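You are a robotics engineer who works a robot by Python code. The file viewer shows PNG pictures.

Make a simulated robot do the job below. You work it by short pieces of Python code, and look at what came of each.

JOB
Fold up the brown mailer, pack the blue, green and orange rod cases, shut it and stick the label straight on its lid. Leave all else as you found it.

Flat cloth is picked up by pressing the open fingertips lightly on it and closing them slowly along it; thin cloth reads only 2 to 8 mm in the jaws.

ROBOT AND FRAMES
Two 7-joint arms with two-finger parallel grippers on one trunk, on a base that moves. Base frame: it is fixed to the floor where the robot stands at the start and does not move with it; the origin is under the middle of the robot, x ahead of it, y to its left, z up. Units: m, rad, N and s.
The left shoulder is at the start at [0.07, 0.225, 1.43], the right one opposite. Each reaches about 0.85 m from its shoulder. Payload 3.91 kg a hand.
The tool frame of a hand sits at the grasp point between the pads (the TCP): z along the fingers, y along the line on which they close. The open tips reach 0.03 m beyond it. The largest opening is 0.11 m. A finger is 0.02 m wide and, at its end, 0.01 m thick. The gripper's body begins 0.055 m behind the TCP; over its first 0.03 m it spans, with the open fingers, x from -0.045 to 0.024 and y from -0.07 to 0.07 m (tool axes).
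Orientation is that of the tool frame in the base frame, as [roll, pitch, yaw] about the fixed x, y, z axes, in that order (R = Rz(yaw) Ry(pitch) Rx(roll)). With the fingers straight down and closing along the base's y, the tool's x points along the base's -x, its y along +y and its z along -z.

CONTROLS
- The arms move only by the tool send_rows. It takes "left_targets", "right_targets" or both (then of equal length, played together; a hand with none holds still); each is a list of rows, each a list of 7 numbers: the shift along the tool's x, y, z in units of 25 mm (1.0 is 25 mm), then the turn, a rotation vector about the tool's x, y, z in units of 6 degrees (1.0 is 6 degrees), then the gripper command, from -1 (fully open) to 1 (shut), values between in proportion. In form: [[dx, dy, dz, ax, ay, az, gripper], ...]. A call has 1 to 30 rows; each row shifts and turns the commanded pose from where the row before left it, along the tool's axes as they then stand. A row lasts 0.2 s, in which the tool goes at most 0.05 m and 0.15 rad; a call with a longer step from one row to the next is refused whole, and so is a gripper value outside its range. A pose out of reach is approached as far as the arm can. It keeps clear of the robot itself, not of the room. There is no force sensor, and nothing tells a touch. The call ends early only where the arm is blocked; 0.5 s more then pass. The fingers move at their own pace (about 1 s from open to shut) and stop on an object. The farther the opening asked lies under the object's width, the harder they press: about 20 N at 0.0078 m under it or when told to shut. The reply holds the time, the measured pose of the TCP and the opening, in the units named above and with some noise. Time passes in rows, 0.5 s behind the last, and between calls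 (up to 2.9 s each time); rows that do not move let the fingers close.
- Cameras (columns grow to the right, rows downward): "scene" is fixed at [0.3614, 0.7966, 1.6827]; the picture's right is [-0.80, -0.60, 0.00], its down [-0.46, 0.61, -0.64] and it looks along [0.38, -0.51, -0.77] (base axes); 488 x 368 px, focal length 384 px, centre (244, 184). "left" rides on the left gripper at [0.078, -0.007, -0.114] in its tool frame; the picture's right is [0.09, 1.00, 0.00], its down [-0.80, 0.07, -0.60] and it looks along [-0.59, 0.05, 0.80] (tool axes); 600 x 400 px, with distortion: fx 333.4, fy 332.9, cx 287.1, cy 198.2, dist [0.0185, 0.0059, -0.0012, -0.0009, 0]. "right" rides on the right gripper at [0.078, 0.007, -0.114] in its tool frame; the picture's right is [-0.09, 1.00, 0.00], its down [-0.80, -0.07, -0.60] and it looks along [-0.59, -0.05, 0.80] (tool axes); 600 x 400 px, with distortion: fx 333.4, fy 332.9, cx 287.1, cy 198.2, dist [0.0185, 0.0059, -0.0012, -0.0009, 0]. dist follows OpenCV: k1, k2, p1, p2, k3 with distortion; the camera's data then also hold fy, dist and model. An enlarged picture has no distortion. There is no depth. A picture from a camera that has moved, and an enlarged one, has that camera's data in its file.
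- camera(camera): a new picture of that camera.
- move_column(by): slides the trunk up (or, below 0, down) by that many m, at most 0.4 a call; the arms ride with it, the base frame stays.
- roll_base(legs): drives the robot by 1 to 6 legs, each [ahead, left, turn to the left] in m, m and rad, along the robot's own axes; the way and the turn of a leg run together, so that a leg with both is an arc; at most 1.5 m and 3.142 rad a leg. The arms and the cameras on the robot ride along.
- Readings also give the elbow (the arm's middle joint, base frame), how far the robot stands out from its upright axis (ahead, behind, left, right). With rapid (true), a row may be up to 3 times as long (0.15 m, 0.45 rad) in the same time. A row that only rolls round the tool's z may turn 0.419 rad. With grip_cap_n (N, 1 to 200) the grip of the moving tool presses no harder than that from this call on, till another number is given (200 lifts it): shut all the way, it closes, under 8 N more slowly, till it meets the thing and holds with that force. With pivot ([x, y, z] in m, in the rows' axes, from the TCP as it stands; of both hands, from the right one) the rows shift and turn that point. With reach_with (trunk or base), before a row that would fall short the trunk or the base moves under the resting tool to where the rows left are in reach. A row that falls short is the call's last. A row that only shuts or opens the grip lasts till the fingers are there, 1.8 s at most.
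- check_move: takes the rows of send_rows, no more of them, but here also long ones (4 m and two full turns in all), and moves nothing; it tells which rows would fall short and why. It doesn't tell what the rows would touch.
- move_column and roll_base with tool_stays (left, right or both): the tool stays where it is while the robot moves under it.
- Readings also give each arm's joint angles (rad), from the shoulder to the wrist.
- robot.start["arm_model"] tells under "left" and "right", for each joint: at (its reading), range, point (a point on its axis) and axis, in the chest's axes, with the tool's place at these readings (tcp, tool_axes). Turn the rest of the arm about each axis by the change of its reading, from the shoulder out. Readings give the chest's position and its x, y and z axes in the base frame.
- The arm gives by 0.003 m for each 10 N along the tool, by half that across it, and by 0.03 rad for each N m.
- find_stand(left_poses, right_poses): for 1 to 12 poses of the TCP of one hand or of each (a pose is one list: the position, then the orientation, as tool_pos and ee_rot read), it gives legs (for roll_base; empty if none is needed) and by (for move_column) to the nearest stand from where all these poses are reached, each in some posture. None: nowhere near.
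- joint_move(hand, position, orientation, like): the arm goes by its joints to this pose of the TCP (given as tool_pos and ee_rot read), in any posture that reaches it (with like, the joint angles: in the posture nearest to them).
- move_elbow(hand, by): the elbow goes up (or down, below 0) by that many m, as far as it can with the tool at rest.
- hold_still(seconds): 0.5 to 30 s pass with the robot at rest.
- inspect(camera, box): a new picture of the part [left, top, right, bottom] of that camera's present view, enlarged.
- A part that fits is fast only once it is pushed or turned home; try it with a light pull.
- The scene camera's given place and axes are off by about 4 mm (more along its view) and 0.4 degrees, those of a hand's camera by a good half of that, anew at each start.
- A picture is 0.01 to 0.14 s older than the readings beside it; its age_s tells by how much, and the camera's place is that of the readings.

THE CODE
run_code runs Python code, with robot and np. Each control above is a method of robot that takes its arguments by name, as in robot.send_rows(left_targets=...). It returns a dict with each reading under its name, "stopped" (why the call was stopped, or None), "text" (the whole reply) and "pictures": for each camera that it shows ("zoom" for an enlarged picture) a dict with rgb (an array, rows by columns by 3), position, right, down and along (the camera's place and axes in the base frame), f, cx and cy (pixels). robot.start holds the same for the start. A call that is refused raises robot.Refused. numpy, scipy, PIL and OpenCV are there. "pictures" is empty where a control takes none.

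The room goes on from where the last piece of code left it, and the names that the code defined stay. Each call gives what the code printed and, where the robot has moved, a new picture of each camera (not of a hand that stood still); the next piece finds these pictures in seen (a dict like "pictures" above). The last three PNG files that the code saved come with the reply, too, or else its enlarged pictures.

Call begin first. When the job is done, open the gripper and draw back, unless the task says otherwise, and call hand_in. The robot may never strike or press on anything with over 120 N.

Request:
begin()

```text
The code runs in /workdir/runs/start0.
time_s: 0.0
left_tool_pos: [0.2938, 0.3332, 1.0036]
left_ee_rot: [-3.139, -0.003, 3.141]
left_opening: 0.11
left_joint angles: [-0.443, -0.068, 0.284, 2.189, 0.346, -1.754, -0.627]
left_elbow: [-0.0387, 0.2116, 1.1511]
right_tool_pos: [0.3746, 0.0342, 1.0106]
right_ee_rot: [-3.14, 0.0, -3.141]
right_opening: 0.1101
right_joint angles: [0.059, -0.051, -0.707, 1.738, 0.0, -1.815, 0.709]
right_elbow: [0.1037, -0.1946, 1.1324]
trunk travel left (down, up): [-0.925, 0.015]
robot x, y, heading: [-0.0032, 0.0025, 0.003]
stands out: [0.426, 0.265, 0.403, 0.287]
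chest position: [0.0022, 0.0015, 1.43]
chest axes: [[1.0, 0.0, -0.002], [0.0, 1.0, -0.001], [0.002, 0.001, 1.0]]
at 0 s; pictures: scene, right, left
```

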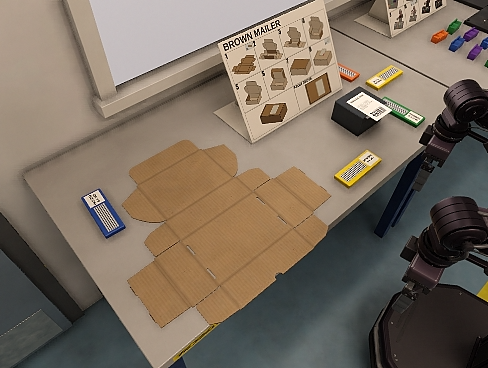

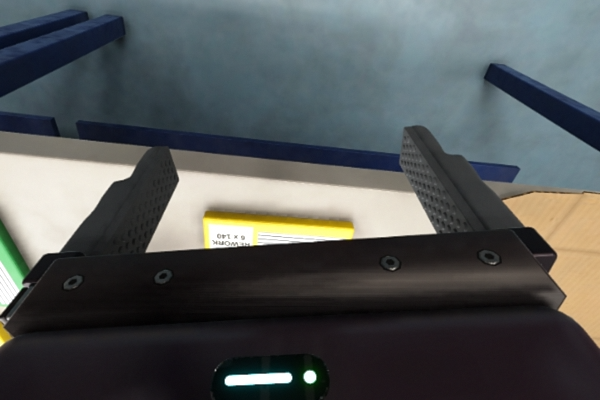

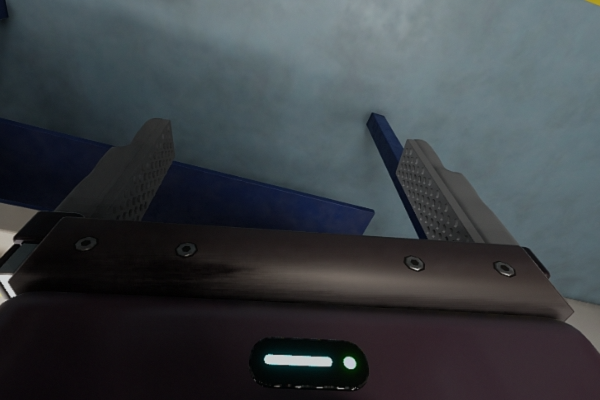

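```python
from PIL import Image
import cv2
print(robot.start.keys())
print(robot.start['arm_model'])
print({k:(v if k!='rgb' else v.shape) for k,v in robot.start['pictures']['scene'].items()})
def save(p,name,s=1):
    im=Image.fromarray(p['rgb'] if isinstance(p,dict) else p)
    if s!=1: im=im.resize((int(im.width*s),int(im.height*s)),Image.LANCZOS)
    im.save(name)
r=robot.inspect(camera='scene',box=[210,0,350,145]); save(r['pictures']['zoom'],'a.png'); print(r['pictures']['zoom']['rgb'].shape, r['text'])
r=robot.inspect(camera='scene',box=[100,120,350,340]); save(r['pictures']['zoom'],'b.png')
r=robot.inspect(camera='scene',box=[310,50,450,200]); save(r['pictures']['zoom'],'c.png')
```

```text
dict_keys(['stopped', 'text', 'time_s', 'left_tool_pos', 'left_ee_rot', 'left_opening', 'left_joint angles', 'left_elbow', 'right_tool_pos', 'right_ee_rot', 'right_opening', 'right_joint angles', 'right_elbow', 'trunk travel left (down, up)', 'robot x, y, heading', 'stands out', 'chest position', 'chest axes', 'pictures', 'arm_model'])
{'left': {'at': [-0.44384, -0.06859, 0.28519, 2.18864, 0.34592, -1.75336, -0.62727], 'range': [[-1.15192, 2.96706], [-0.40143, 2.56563], [-2.56563, 2.56563], [0.03491, 2.51327], [-1.46608, 1.46608], [-2.00713, 2.00713], [-3.00197, 3.00197]], 'point': [[0.0672, 0.1536, 0.0005], [0.0672, 0.2236, 0.0005], [0.0288, 0.2175, -0.0806], [-0.0436, 0.2089, -0.2786], [0.2294, 0.2875, -0.2487], [0.2891, 0.3307, -0.2348], [0.2892, 0.3308, -0.2898]], 'axis': [[0.0, -1.0, -0.001], [0.9039, 0.0004, -0.4277], [0.4266, 0.0677, 0.9019], [0.2824, -0.9573, -0.0617], [-0.1499, -0.1076, 0.9828], [0.5869, -0.8097, 0.0009], [-0.003, -0.0011, 1.0]], 'slides': [False, False, False, False, False, False, False], 'tcp': [0.2896, 0.331, -0.4248], 'tool_axes': [[-1.0, 0.0001,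 -0.003], [0.0001, 1.0, 0.0011], [0.003, 0.0011, -1.0]]}, 'right': {'at': [0.06004, -0.05079, -0.70756, 1.73817, -0.00017, -1.81584, 0.70913], 'range': [[-1.15192, 2.96706], [-0.40143, 2.56563], [-2.56563, 2.56563], [0.03491, 2.51327], [-1.46608, 1.46608], [-2.00713, 2.00713], [-3.00197, 3.00197]], 'point': [[0.0672, -0.1564, 0.0002], [0.0672, -0.2264, 0.0001], [0.0727, -0.2218, -0.0896], [0.1009, -0.1979, -0.2973], [0.3142, -0.0148, -0.2467], [0.3694, 0.0326, -0.2283], [0.3695, 0.0326, -0.2833]], 'axis': [[0.0, -1.0, -0.001], [-0.9981, 0.0001, -0.0619], [0.0619, 0.0517, -0.9967], [0.6512, -0.7589, 0.001], [0.187, 0.1591, -0.9694], [0.6513, -0.7588, 0.0011], [0.003, 0.0011, -1.0]], 'slides': [False, False, False, False, False, False, False], 'tcp': [0.37, 0.0328, -0.4183], 'tool_axes': [[-1.0, -0.0001, -0.003], [-0.0001, 1.0, 0.0011], [0.003, 0.0011, -1.0]]}}
{'position': array([0.3614, 0.7966, 1.6827]), 'right': array([-0.7984, -0.6021,  0.    ]), 'down': array([-0.4635,  0.6145, -0.6384]), 'along': array([ 0.3844, -0.5097, -0.7697]), 'f': 384.3, 'cx': 244.0, 'cy': 184.0, 'age_s': 0.095, 'rgb': (368, 488, 3)}
(368, 488, 3) 2.54 times; it has an f, cx and cy of its own
at 0 s; pictures: a.png, b.png, c.png
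```

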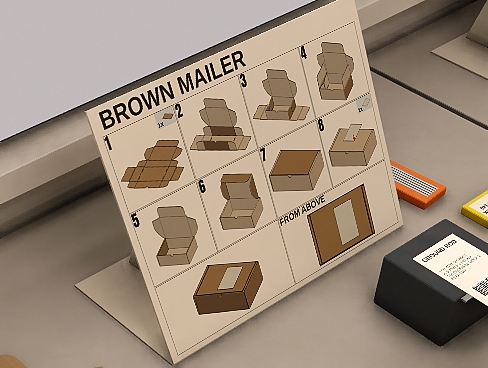

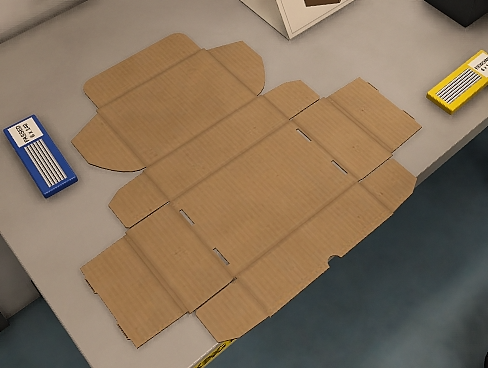

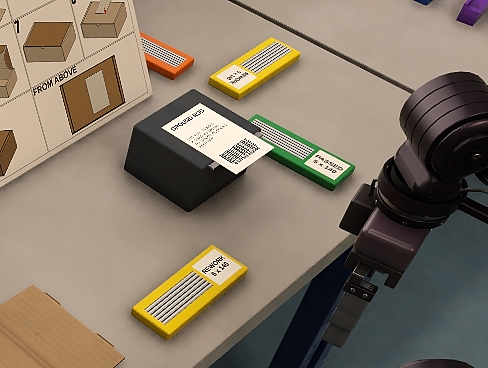

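```python
def zoom(box,name,cam='scene',s=2):
    r=robot.inspect(camera=cam,box=box); p=r['pictures']['zoom']; save(p,name,s); return p
zoom([222,30,292,85],'a.png')
zoom([275,10,340,62],'b.png')
zoom([235,58,305,112],'c.png')
```

```text
at 0 s; pictures: a.png, b.png, c.png
```

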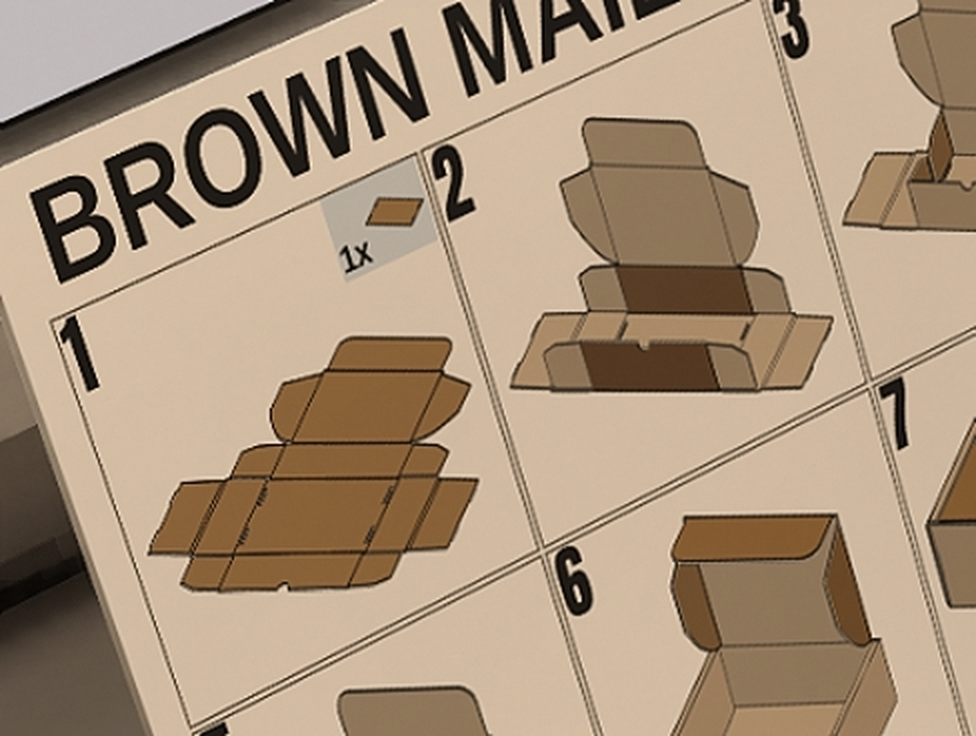

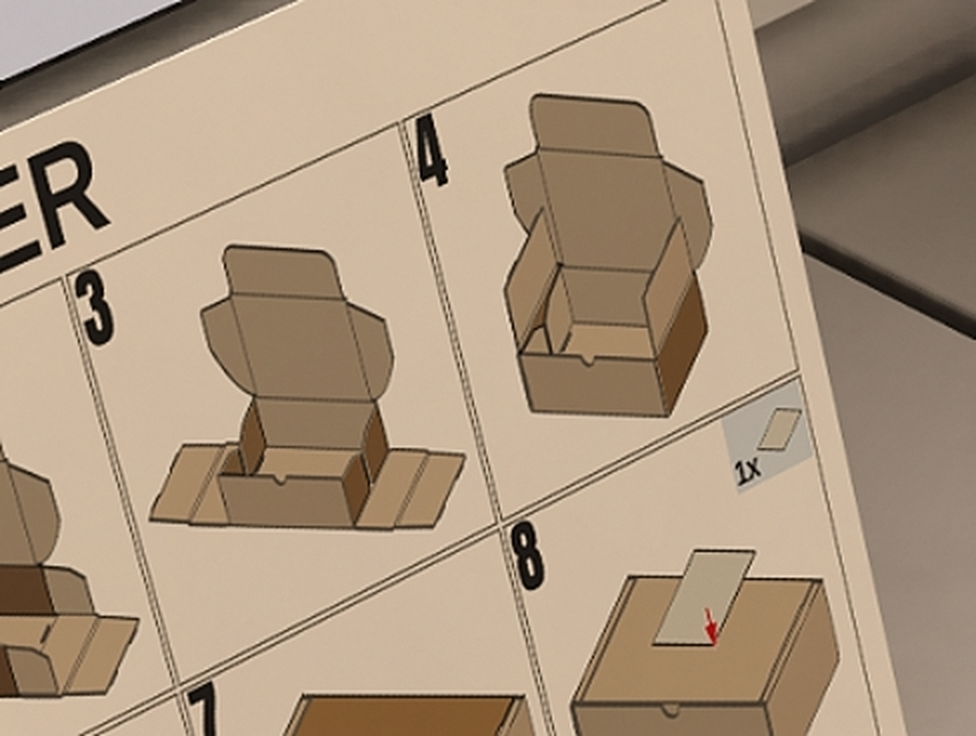

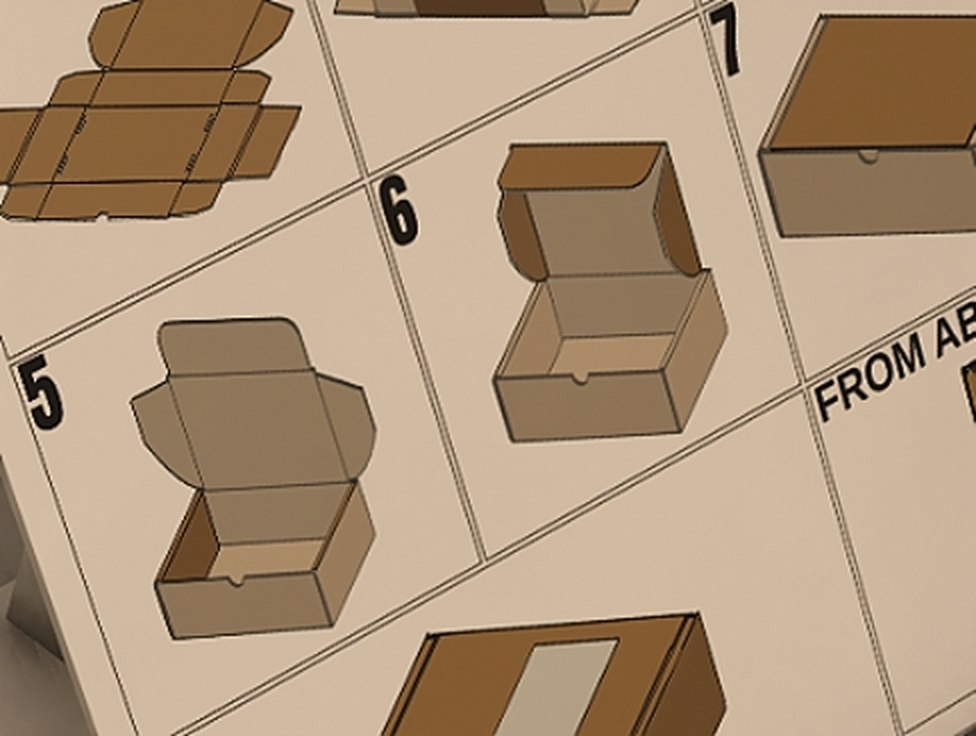

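```python
zoom([283,42,348,105],'a.png')
zoom([245,85,305,135],'b.png')
zoom([330,80,400,135],'c.png')
```

```text
at 0 s; pictures: a.png, b.png, c.png
```

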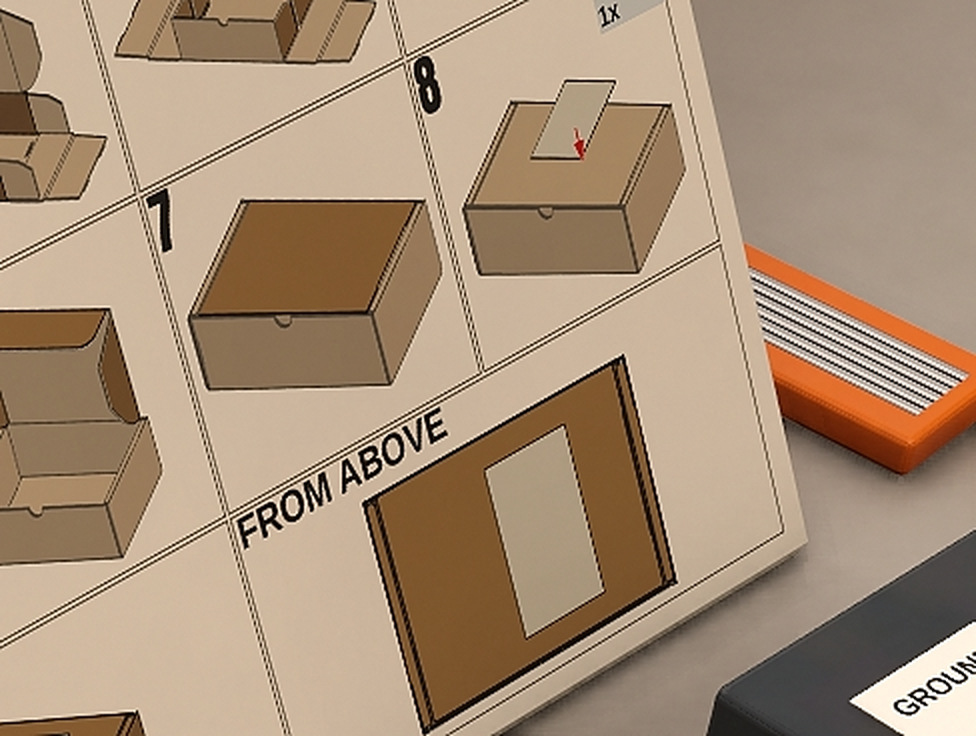

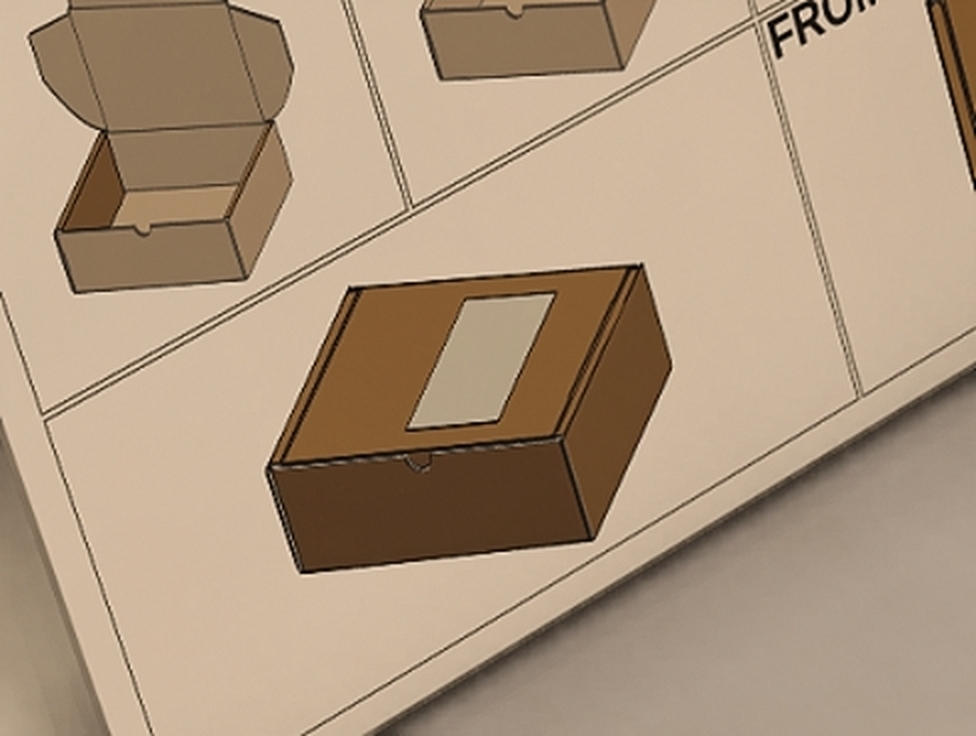

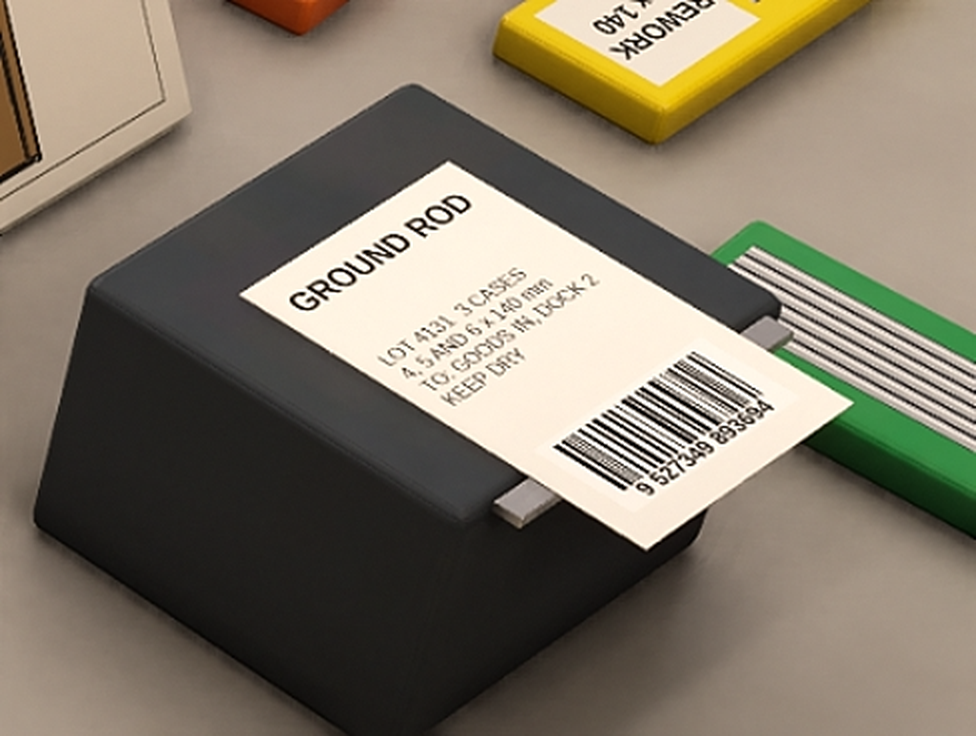

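```python
from scipy.spatial.transform import Rotation as Rot
np.set_printoptions(precision=4,suppress=True,linewidth=160)
def ray(p,u,v):
    if 'dist' in p and p.get('dist') is not None:
        K=np.array([[p['f'],0,p['cx']],[0,p.get('fy',p['f']),p['cy']],[0,0,1]])
        x,y=cv2.undistortPoints(np.array([[[u,v]]],float),K,np.array(p['dist'],float))[0,0]
    else:
        x=(u-p['cx'])/p['f']; y=(v-p['cy'])/p['f']
    d=np.array(p['along'])+x*np.array(p['right'])+y*np.array(p['down'])
    return np.array(p['position']),d/np.linalg.norm(d)
def onz(p,u,v,z):
    o,d=ray(p,u,v); return o+d*(z-o[2])/d[2]
def proj(p,X):
    X=np.atleast_2d(X)-np.array(p['position'])
    c=np.stack([X@p['right'],X@p['down'],X@p['along']],1)
    if p.get('dist') is not None:
        K=np.array([[p['f'],0,p['cx']],[0,p.get('fy',p['f']),p['cy']],[0,0,1]])
        return cv2.projectPoints(c,np.zeros(3),np.zeros(3),K,np.array(p['dist'],float))[0][:,0]
    return np.stack([p['cx']+p['f']*c[:,0]/c[:,2],p['cy']+p['f']*c[:,1]/c[:,2]],1)
def tri(obs):
    A=np.zeros((3,3));b=np.zeros(3);L=[]
    for p,u,v in obs:
        o,d=ray(p,u,v);M=np.eye(3)-np.outer(d,d);A+=M;b+=M@o;L.append((o,M))
    X=np.linalg.solve(A,b)
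    return X,[float(np.linalg.norm(M@(X-o))) for o,M in L]
print({k:(v if k!='rgb' else v.shape) for k,v in robot.start['pictures']['right'].items()})
S0=robot.start['pictures']['scene']; R0=robot.start['pictures']['right']
Z1=zoom([110,125,250,235],'a.png')
Z2=zoom([115,225,265,335],'b.png')
Z3=zoom([210,155,345,290],'c.png')
```

```text
{'position': array([0.2967, 0.0407, 1.1247]), 'right': array([ 0.0884,  0.9961, -0.0016]), 'down': array([ 0.8011, -0.0701,  0.5945]), 'along': array([ 0.5921, -0.0539, -0.8041]), 'f': 333.4, 'cx': 287.1, 'cy': 198.2, 'fy': 332.9, 'dist': array([ 0.0185,  0.0059, -0.0012, -0.0009,  0.    ]), 'model': 'radial', 'age_s': 0.038, 'rgb': (400, 600, 3)}
at 0 s; pictures: a.png, b.png, c.png
```

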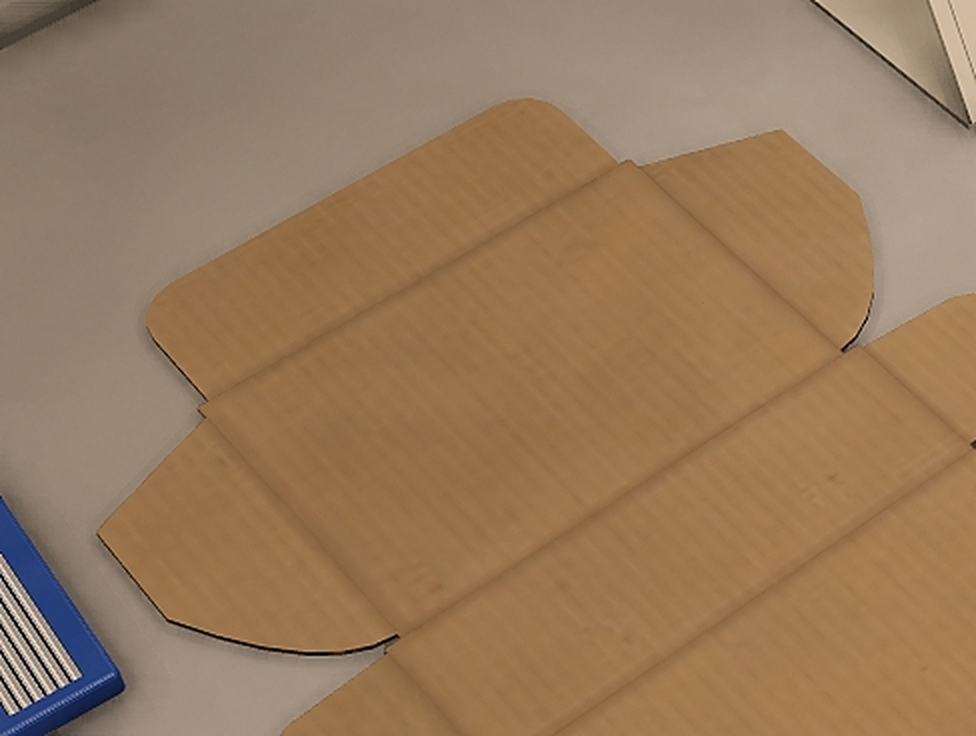

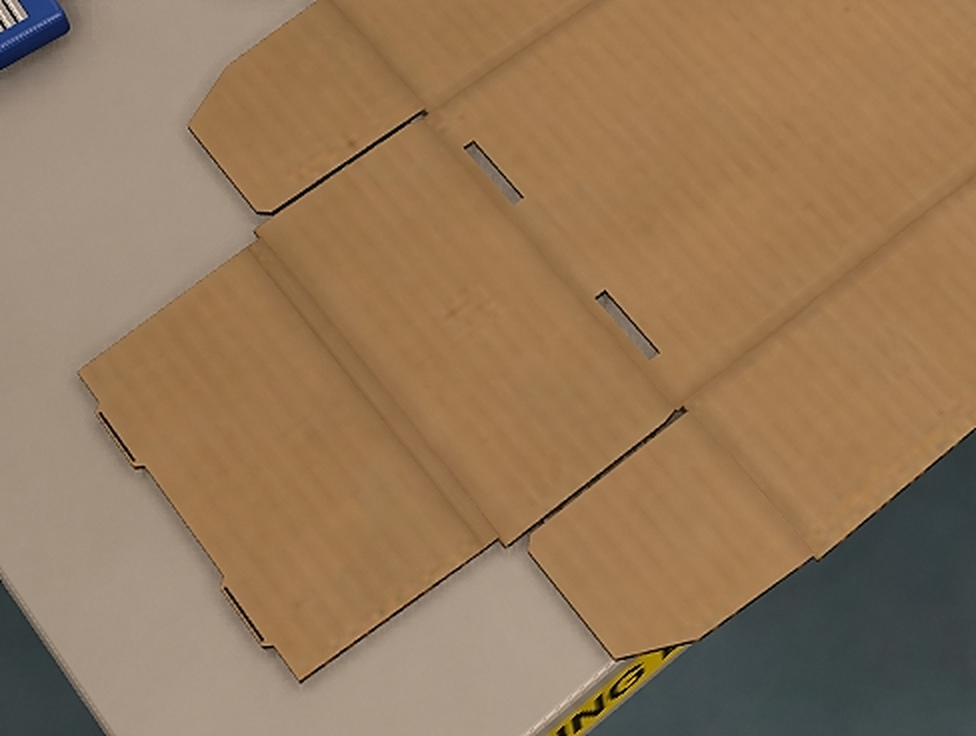

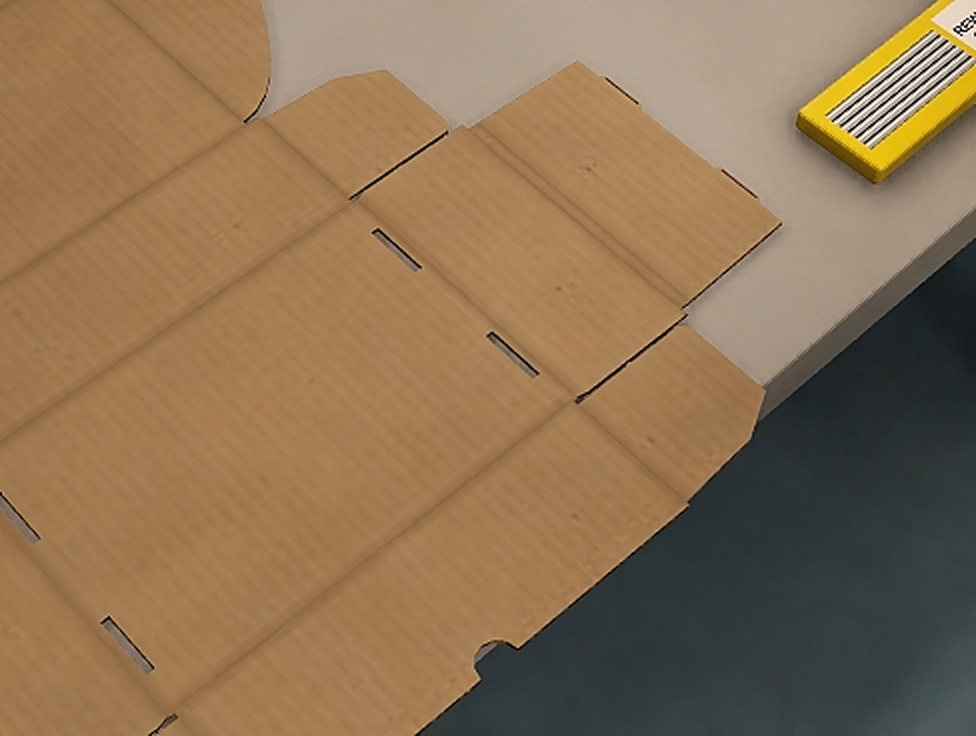

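```python
Za=zoom([325,140,395,195],'a.png')
Zb=zoom([180,170,380,260],'b.png',cam='right')
print({k:v for k,v in Zb.items() if k!='rgb'})
print(tri([(S0,350,183),(R0,353,224)]),tri([(S0,381,158),(R0,204,214)]))
```

```text
{'position': array([0.2967, 0.0407, 1.1247]), 'right': array([ 0.0884,  0.9961, -0.0016]), 'down': array([ 0.8011, -0.0701,  0.5945]), 'along': array([ 0.5921, -0.0539, -0.8041]), 'f': 1002.1, 'cx': 320.8, 'cy': 147.2, 'age_s': 0.038}
(array([0.5312, 0.0848, 0.8687]), [0.006572007444553752, 0.00657200744455393]) (array([ 0.5074, -0.0658,  0.8607]), [0.0034660277373162007, 0.003466027737316212])
at 0 s; pictures: a.png, b.png
```

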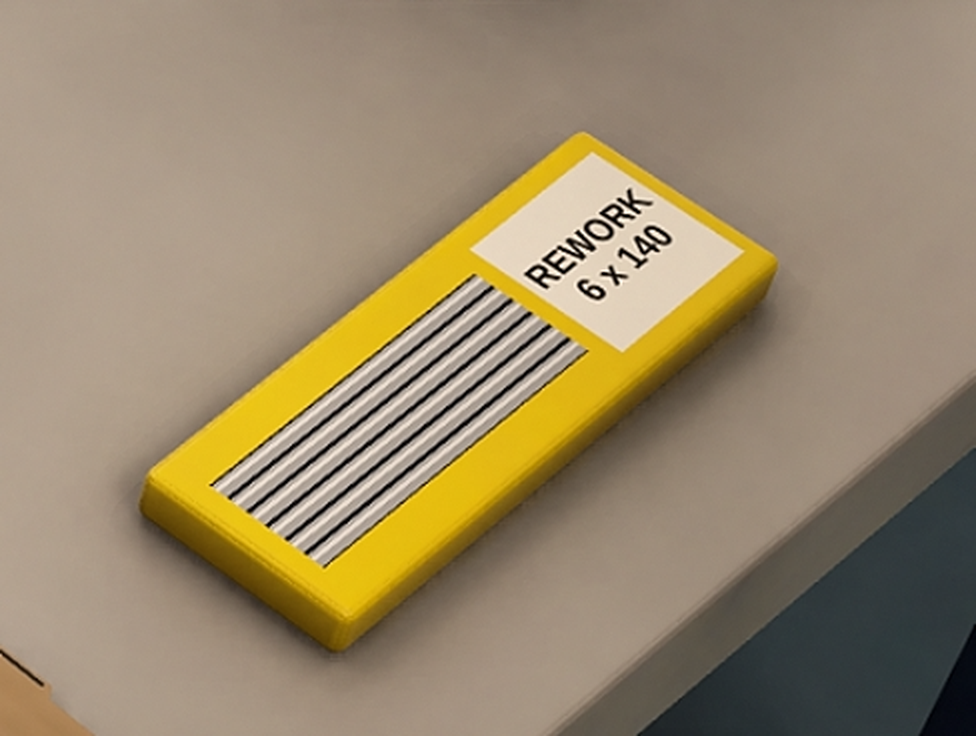

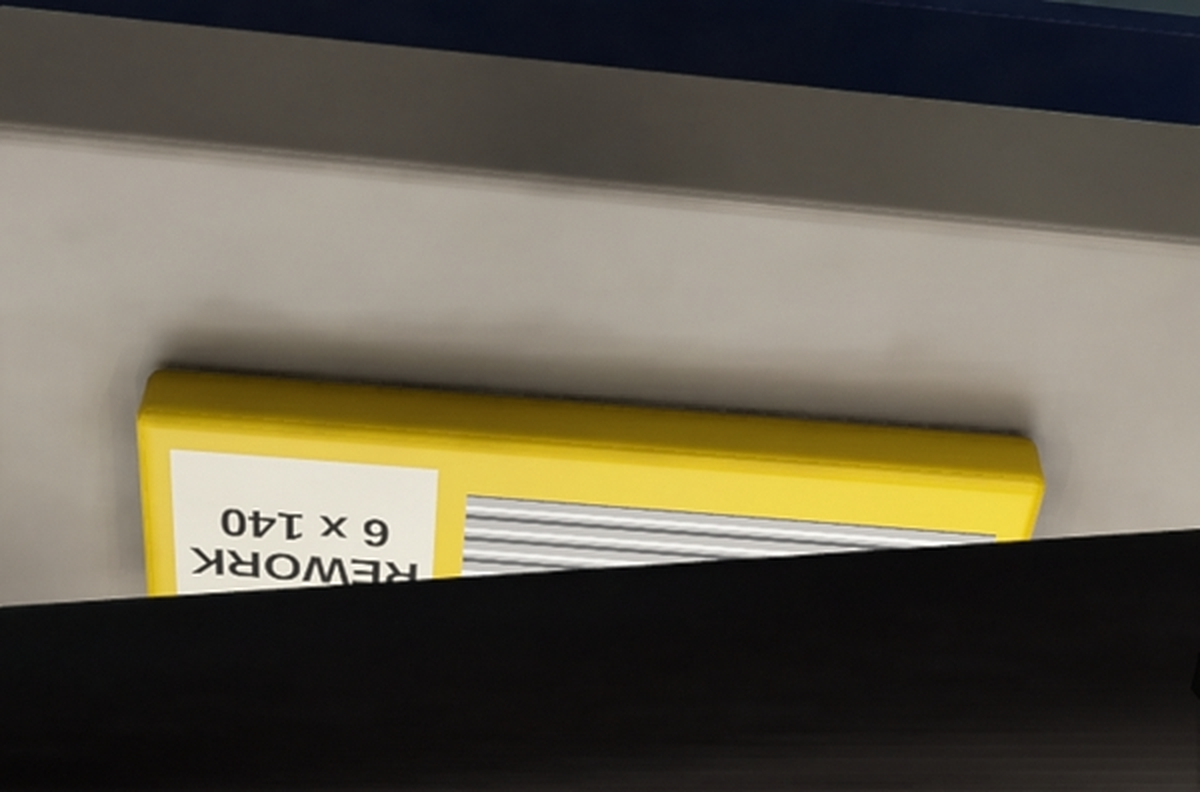

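```python
for a,b in [((741,251),(171,450)),((622,351),(438,470)),((587,351),(467,494)),((324,567),(995,535))]:
    print(tri([(Za,a[0]/2,a[1]/2),(Zb,b[0]/2,b[1]/2)]))
def ortho(p,z,x0,x1,y0,y1,res=0.001,grid=0.05,name=None):
    # image: up=+x, left=+y
    H=int((x1-x0)/res);W=int((y1-y0)/res)
    xs=x1-(np.arange(H)+.5)*res; ys=y1-(np.arange(W)+.5)*res
    X,Y=np.meshgrid(xs,ys,indexing='ij')
    P=np.stack([X.ravel(),Y.ravel(),np.full(X.size,z)],1)
    uv=proj(p,P).reshape(H,W,2).astype(np.float32)
    im=cv2.remap(p['rgb'],uv[...,0]-0.5,uv[...,1]-0.5,cv2.INTER_CUBIC)
    if grid:
        ov=im.copy()
        for x in np.arange(np.ceil(x0/grid)*grid,x1,grid):
            r=int((x1-x)/res); cv2.line(ov,(0,r),(W,r),(0,255,255),1); cv2.putText(im,'%.2f'%x,(2,r-2),0,0.4,(255,0,0),1);cv2.putText(ov,'%.2f'%x,(2,r-2),0,0.4,(255,0,0),1)
        for y in np.arange(np.ceil(y0/grid)*grid,y1,grid):
            c=int((y1-y)/res); cv2.line(ov,(c,0),(c,H),(0,255,255),1); cv2.putText(im,'%.2f'%y,(c+2,12),0,0.4,(255,0,0),1);cv2.putText(ov,'%.2f'%y,(c+2,12),0,0.4,(255,0,0),1)
        im=cv2.addWeighted(im,0.7,ov,0.3,0)
    if name: Image.fromarray(im).save(name)
    return im
ortho(S0,0.85,0.35,1.25,-0.7,0.95,res=0.0012,grid=0.1,name='a.png');
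```

```text
(array([ 0.5129, -0.0592,  0.8654]), [0.0005824640760140989, 0.0005824640760140607])
(array([ 0.5204, -0.0144,  0.8669]), [0.00029028646485441197, 0.0002902864648546143])
(array([ 0.5265, -0.0102,  0.8666]), [0.0003513301086443402, 0.00035133010864453885])
(array([0.5427, 0.0803, 0.8685]), [3.68705093194729e-05, 3.687050931965652e-05])
at 0 s; pictures: a.png
```

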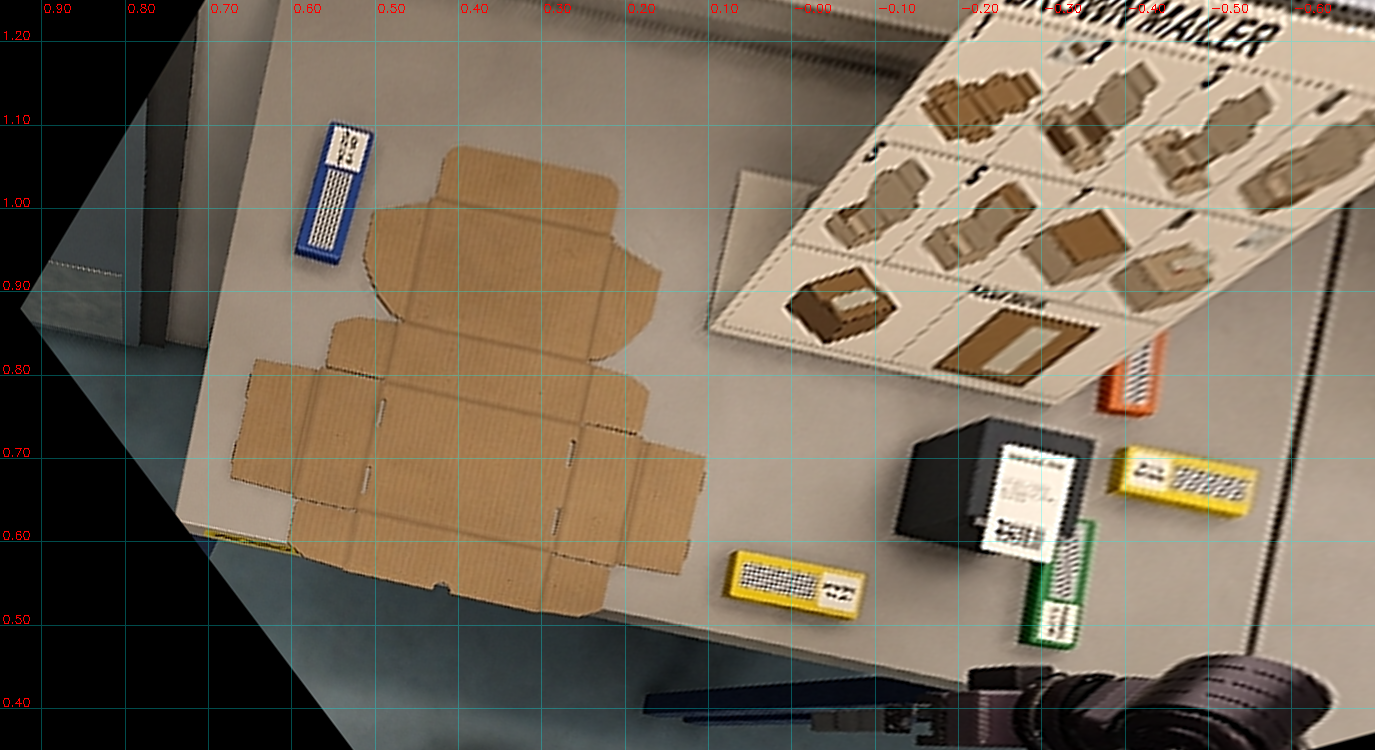

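```python
pts={'BL':(Z2,428,112),'FL':(Z2,685,409),'BR':(Z3,352,199),'FR':(Z3,578,401),
'sideL_top_b':(Z2,255,232),'sideL_top_f':(Z2,506,545),'innerL_b':(Z2,78,372),'innerL_f':(Z2,301,680),
'innerL_rootb':(Z2,250,247),'innerL_rootf':(Z2,486,548),
'earFL_a':(Z2,529,547),'earFL_b':(Z2,614,658),'earFL_c':(Z2,697,638),'frontL':(Z2,819,558),
'earBL_a':(Z2,257,212),'earBL_b':(Z2,189,127),'earBL_c':(Z2,230,64),
'slotL1a':(Z2,464,147),'slotL1b':(Z2,523,197),'slotL2a':(Z2,596,296),'slotL2b':(Z2,659,351),
'tabL1a':(Z2,96,412),'tabL1b':(Z2,136,466),'tabL2a':(Z2,221,590),'tabL2b':(Z2,264,646),
'sideR_top_b':(Z3,461,125),'sideR_top_f':(Z3,687,315),'innerR_b':(Z3,578,61),'innerR_f':(Z3,782,224),'frontR':(Z3,690,505),
'earFR_a':(Z3,688,326),'earFR_b':(Z3,765,389),'earFR_c':(Z3,753,438),
'backTopL':(Z1,385,648),'backTopR':(Z1,858,346),'lidL0':(Z1,398,635),'lidR0':(Z1,842,350),'lidL1':(Z1,198,408),'lidR1':(Z1,628,160),
'wingL_a':(Z1,96,534),'wingL_b':(Z1,167,619),'wingR_a':(Z1,782,130),'wingR_b':(Z1,859,194),'tuckL':(Z1,165,288),'tuckR':(Z1,500,101),'notch':(Z3,492,640)}
W={k:onz(p,u/2,v/2,0.853) for k,(p,u,v) in pts.items()}
C0=(W['BL']+W['FL']+W['BR']+W['FR'])/4
d=(W['innerL_b']+W['innerL_f']-W['innerR_b']-W['innerR_f']); TH0=np.arctan2(d[1],d[0])-np.pi/2
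print(C0,TH0,np.degrees(TH0))
def Rz(a): return Rot.from_euler('z',a).as_matrix()
def Ry(a): return Rot.from_euler('y',a).as_matrix()
def Rx(a): return Rot.from_euler('x',a).as_matrix()
for k,v in W.items(): print(k,np.round((Rz(TH0).T@(v-C0))[:2]*1000,1))
for q in [(Z2,540,728),(Z2,612,660),(Z3,768,386),(Z3,970,212),(Z2,3,585),(Z2,100,730),(S0,25*2,173*2),(S0,155*2,364*2)]:
    print(np.round((Rz(TH0).T@(onz(q[0],q[1]/2,q[2]/2,0.85)-C0))[:2]*1000,1))
```

```text
[0.688  0.3889 0.853 ] -0.21475507693980744 -12.304559537658237
BL [ 79.5 119.9]
FL [-80.1 120.6]
BR [  80.3 -120.2]
FR [ -79.7 -120.3]
sideL_top_b [ 78.7 198.1]
sideL_top_f [-79.  197.5]
innerL_b [ 72.1 276.1]
innerL_f [-72.1 275.3]
innerL_rootb [ 74.6 202.8]
innerL_rootf [-75.4 203.2]
earFL_a [-84.7 191.9]
earFL_b [-133.5  192.9]
earFL_c [-146.2  167.9]
frontL [-151.9  119.5]
earBL_a [ 85.3 193. ]
earBL_b [133.6 193.1]
earBL_c [147.7 166.1]
slotL1a [ 57.8 118.4]
slotL1b [ 25.8 114. ]
slotL2a [-24.6 117.9]
slotL2b [-56.6 113.9]
tabL1a [ 54.5 278.9]
tabL1b [ 27.8 278.5]
tabL2a [-29.1 279.3]
tabL2b [-54.7 278.5]
sideR_top_b [  80.2 -196. ]
sideR_top_f [ -79.3 -195.7]
innerR_b [  72.2 -274.4]
innerR_f [ -72.3 -273.1]
frontR [-152.  -118.9]
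earFR_a [ -84.1 -191.2]
earFR_b [-132.4 -192. ]
earFR_c [-146.8 -167.3]
backTopL [153.5 119.4]
backTopR [ 152.6 -118.6]
lidL0 [155.3 112.2]
lidR0 [ 155.4 -112. ]
lidL1 [306.  112.3]
lidR1 [ 306.1 -110.8]
wingL_a [275.4 177.1]
wingL_b [220.5 176.6]
wingR_a [ 275.7 -175.9]
wingR_b [ 221.4 -176.5]
tuckL [374.3  88.3]
tuckR [375.7 -88.8]
notch [-141.7   -4.7]
[-134.9  224.5]
[-132.6  193.3]
[-131.2 -196.2]
[-127.9 -353.2]
[ 21.8 334.2]
[-41.9 333.7]
[560.7 330.7]
[-124.1  324.4]
at 0 s; pictures: none, as the robot has not moved
```

```python
RT=Rz(TH0); OT=np.array([C0[0],C0[1],0.85])
def T2W(p): return OT+RT@np.asarray(p,float)
def W2T(p): return RT.T@(np.asarray(p,float)-OT)
last=dict(robot.start)
def upd(r):
    for k,v in r.items():
        if k!='pictures': last[k]=v
    return r
def meas(h):
    return W2T(last[h+'_tool_pos']), RT.T@Rot.from_euler('xyz',last[h+'_ee_rot']).as_matrix()
cmd={h:list(meas(h)) for h in('left','right')}
grip={'left':0.11,'right':0.11}
DOWN=np.diag([-1.,1,-1])
def g2c(w): return float(np.clip(1-2*w/0.11,-1,1))
def rv(R): return Rot.from_matrix(R).as_rotvec()
def interp(h,wps,step,astep,start=None):
    p,R=start if start is not None else cmd[h]; g=grip[h]; out=[]
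    for w in wps:
        p2=p if w[0] is None else np.asarray(w[0],float); R2=R if len(w)<2 or w[1] is None else w[1]
        g=g if len(w)<3 or w[2] is None else w[2]
        r=rv(R.T@R2)
        n=max(1,int(np.ceil(max(np.linalg.norm(p2-p)/step,np.linalg.norm(r)/astep)-1e-6)))
        for i in range(1,n+1): out.append((p+(p2-p)*i/n,R@Rot.from_rotvec(r*i/n).as_matrix(),g))
        p,R=p2,R2
    return out
def torows(start,seq):
    p,R=start; rows=[]
    for p2,R2,g in seq:
        rows.append([*map(float,R.T@(p2-p)/0.025),*map(float,rv(R.T@R2)/np.radians(6)),g2c(g)]); p,R=p2,R2
    return rows
def st(hs=('left','right')):
    for h in hs:
        p,R=meas(h)
        print(h,'p',np.round(p*1000,1),'err',np.round((p-cmd[h][0])*1000,1),'rot err',np.round(np.degrees(rv(R@cmd[h][1].T)),1),'open',last[h+'_opening'],'q',np.round(last[h+'_joint angles'],2))
print(robot.start['text'])
r=upd(robot.send_rows(left_targets=[[0,0,-1.6,0,0,0,-1]]*2,right_targets=[[0,0,-1.6,0,0,0,-1]]*2)); print(r['text'],r['pictures'].keys())
tgt=T2W([-0.48,0,0]); x,y,hd=last['robot x, y, heading']
d=Rz(TH0).T@np.array([tgt[0]-x,tgt[1]-y,0]); print(tgt,d)
r=upd(robot.roll_base(legs=[[0,0,TH0-hd],[0,d[1],0],[d[0],0,0]])); print(r['text'])
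print(W2T([*last['robot x, y, heading'][:2],0]))
```

```text
time_s: 0.0
left_tool_pos: [0.2938, 0.3332, 1.0036]
left_ee_rot: [-3.139, -0.003, 3.141]
left_opening: 0.11
left_joint angles: [-0.443, -0.068, 0.284, 2.189, 0.346, -1.754, -0.627]
left_elbow: [-0.0387, 0.2116, 1.1511]
right_tool_pos: [0.3746, 0.0342, 1.0106]
right_ee_rot: [-3.14, 0.0, -3.141]
right_opening: 0.1101
right_joint angles: [0.059, -0.051, -0.707, 1.738, 0.0, -1.815, 0.709]
right_elbow: [0.1037, -0.1946, 1.1324]
trunk travel left (down, up): [-0.925, 0.015]
robot x, y, heading: [-0.0032, 0.0025, 0.003]
stands out: [0.426, 0.265, 0.403, 0.287]
chest position: [0.0022, 0.0015, 1.43]
chest axes: [[1.0, 0.0, -0.002], [0.0, 1.0, -0.001], [0.002, 0.001, 1.0]]
time_s: 1.6
left_tool_pos: [0.2924, 0.3322, 1.0095]
left_ee_rot: [-3.139, -0.003, 3.141]
left_opening: 0.11
left_joint angles: [-0.449, -0.065, 0.283, 2.206, 0.346, -1.77, -0.62]
left_elbow: [-0.0437, 0.211, 1.1511]
left hand out of reach, approached as far as the arm can: row 1 (row 1: the arm would meet the robot's body; short by 0.035 m and 0.0 rad)
right_tool_pos: [0.3738, 0.032, 1.05]
right_ee_rot: [-3.14, 0.0, -3.141]
right_opening: 0.1101
right_joint angles: [0.084, -0.07, -0.705, 1.824, 0.002, -1.932, 0.705]
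right_elbow: [0.1109, -0.1883, 1.1314]
left joints allow a turn about the tool's z of: [0.873, 0.0]
right joints allow a turn about the tool's z of: [2.793, -0.175]
trunk travel left (down, up): [-0.925, 0.015]
robot x, y, heading: [-0.0032, 0.0025, 0.003]
stands out: [0.426, 0.265, 0.402, 0.286]
chest position: [0.0021, 0.0014, 1.43]
chest axes: [[1.0, 0.0, -0.0019], [0.0, 1.0, -0.0009], [0.0019, 0.0009, 1.0]] dict_keys([])
[0.219  0.4912 0.85  ] [0.1129 0.5248 0.    ]
time_s: 7.3
left_tool_pos: [0.5792, 0.7403, 1.0081]
left_ee_rot: [-3.141, -0.003, 2.922]
left_opening: 0.11
left_joint angles: [-0.45, -0.063, 0.281, 2.208, 0.344, -1.77, -0.62]
left_elbow: [0.2226, 0.698, 1.1509]
right_tool_pos: [0.5943, 0.4318, 1.0515]
right_ee_rot: [-3.14, -0.002, 2.922]
right_opening: 0.1101
right_joint angles: [0.084, -0.068, -0.705, 1.826, 0.002, -1.932, 0.705]
right_elbow: [0.2898, 0.2704, 1.1334]
trunk travel left (down, up): [-0.925, 0.015]
robot x, y, heading: [0.2192, 0.4821, -0.221]
stands out: [0.427, 0.265, 0.402, 0.286]
chest position: [0.2256, 0.4817, 1.4299]
chest axes: [[0.9759, -0.2182, -0.0027], [0.2182, 0.9759, -0.001], [0.0029, 0.0003, 1.0]]
[-0.4778 -0.0089 -0.85  ]
at 7 s; pictures: scene, right, left
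```

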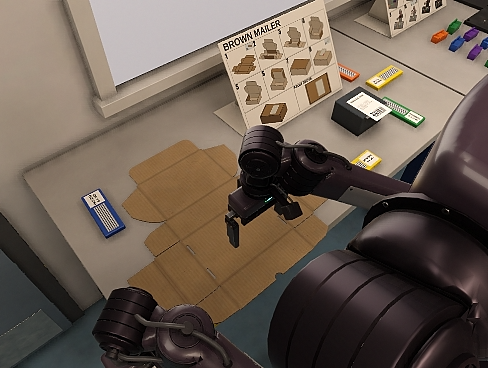

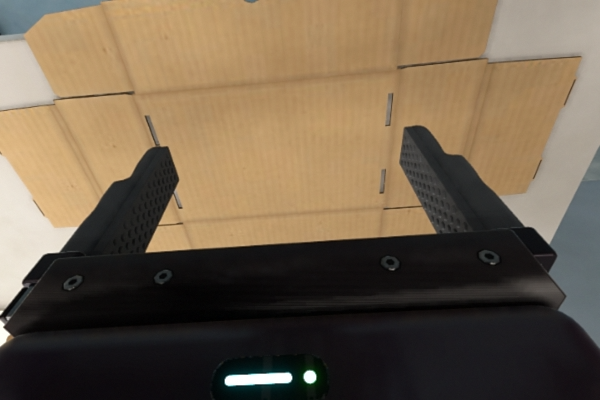

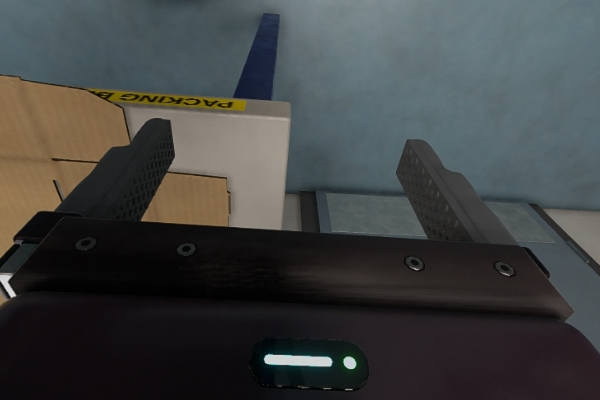

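```python
AM=robot.start['arm_model']
def chest():
    return W2T(last['chest position']), RT.T@np.array(last['chest axes']).T
def fk(h,q,ch=None,full=False):
    m=AM[h]; R=np.eye(3); t=np.zeros(3); P=[];A=[]
    for i in range(7):
        a=np.array(m['axis'][i]);a/=np.linalg.norm(a); p=np.array(m['point'][i])
        P.append(R@p+t);A.append(R@a)
        Ri=cv2.Rodrigues(a*(q[i]-m['at'][i]))[0]
        t=R@(p-Ri@p)+t; R=R@Ri
    cp,cR=ch if ch is not None else chest()
    p=cp+cR@(R@np.array(m['tcp'])+t); Rt=cR@R@np.array(m['tool_axes']).T
    if full: return p,Rt,np.array(P)@cR.T+cp,np.array(A)@cR.T
    return p,Rt
for h in cmd:
    print(fk(h,last[h+'_joint angles'])[0],meas(h)[0]); cmd[h]=list(meas(h))
def ik(h,p,R,q0=None,ch=None,it=150):
    rng=np.array(AM[h]['range']); q=np.array(last[h+'_joint angles'] if q0 is None else q0,float); ch=ch or chest()
    mid=rng.mean(1);half=(rng[:,1]-rng[:,0])/2
    for k in range(it):
        pp,RR,P,A=fk(h,q,ch,True)
        e=np.r_[p-pp,0.25*cv2.Rodrigues(R@RR.T)[0].ravel()]
        J=np.vstack([np.cross(A,pp-P).T,0.25*A.T])
        Ji=J.T@np.linalg.inv(J@J.T+1e-4*np.eye(6))
        dq=Ji@e
        if k<it-20: dq+=(np.eye(7)-Ji@J)@(-0.3*((q-mid)/half)**5)
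        n=np.abs(dq).max()
        if n>0.3: dq*=0.3/n
        q=np.clip(q+dq,rng[:,0]+0.02,rng[:,1]-0.02)
        if n<1e-4: break
    return q,np.linalg.norm(e),P
def camT(p):
    q=dict(p); q['position']=W2T(p['position'])
    for k in('right','down','along'): q[k]=RT.T@np.array(p[k])
    return q
def bright(im,g=0.6): return (255*(im/255.)**g).astype(np.uint8)
ortho(camT(seen['right']),0.003,-0.2,0.2,-0.35,0.35,res=0.0006,grid=0.04,name='a.png');
p=camT(seen['right'])
for k,(u,v) in {'FL':(398,67),'FR':(135,92),'BL':(383,209),'BR':(185,224),'iLf':(581,57),'iLb':(528,192)}.items(): print(k,onz(p,u,v,0.003)*1000)
```

```text
[-0.1829  0.3197  0.1599] [-0.1811  0.3201  0.1581]
[-0.1027  0.0206  0.2029] [-0.1006  0.0219  0.2015]
FL [-84.6626 118.8823   3.    ]
FR [ -84.0443 -125.137     3.    ]
BL [ 78.9818 118.4177   3.    ]
BR [  80.7748 -123.6365    3.    ]
iLf [-76.7121 276.0108   3.    ]
iLb [ 68.959 280.047   3.   ]
at 7 s; pictures: a.png
```

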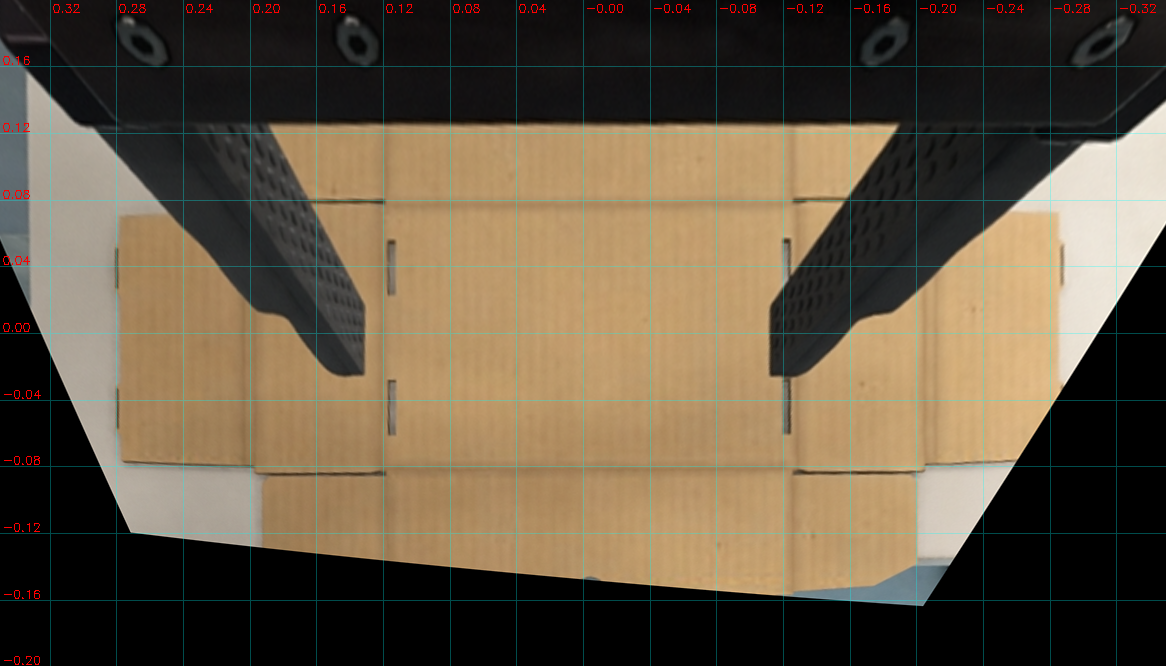

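```python
zoom([205,115,335,255],'a.png')
zoom([370,110,570,250],'b.png',cam='right')
zoom([520,45,600,125],'c.png',cam='right')
```

```text
at 7 s; pictures: a.png, b.png, c.png
```

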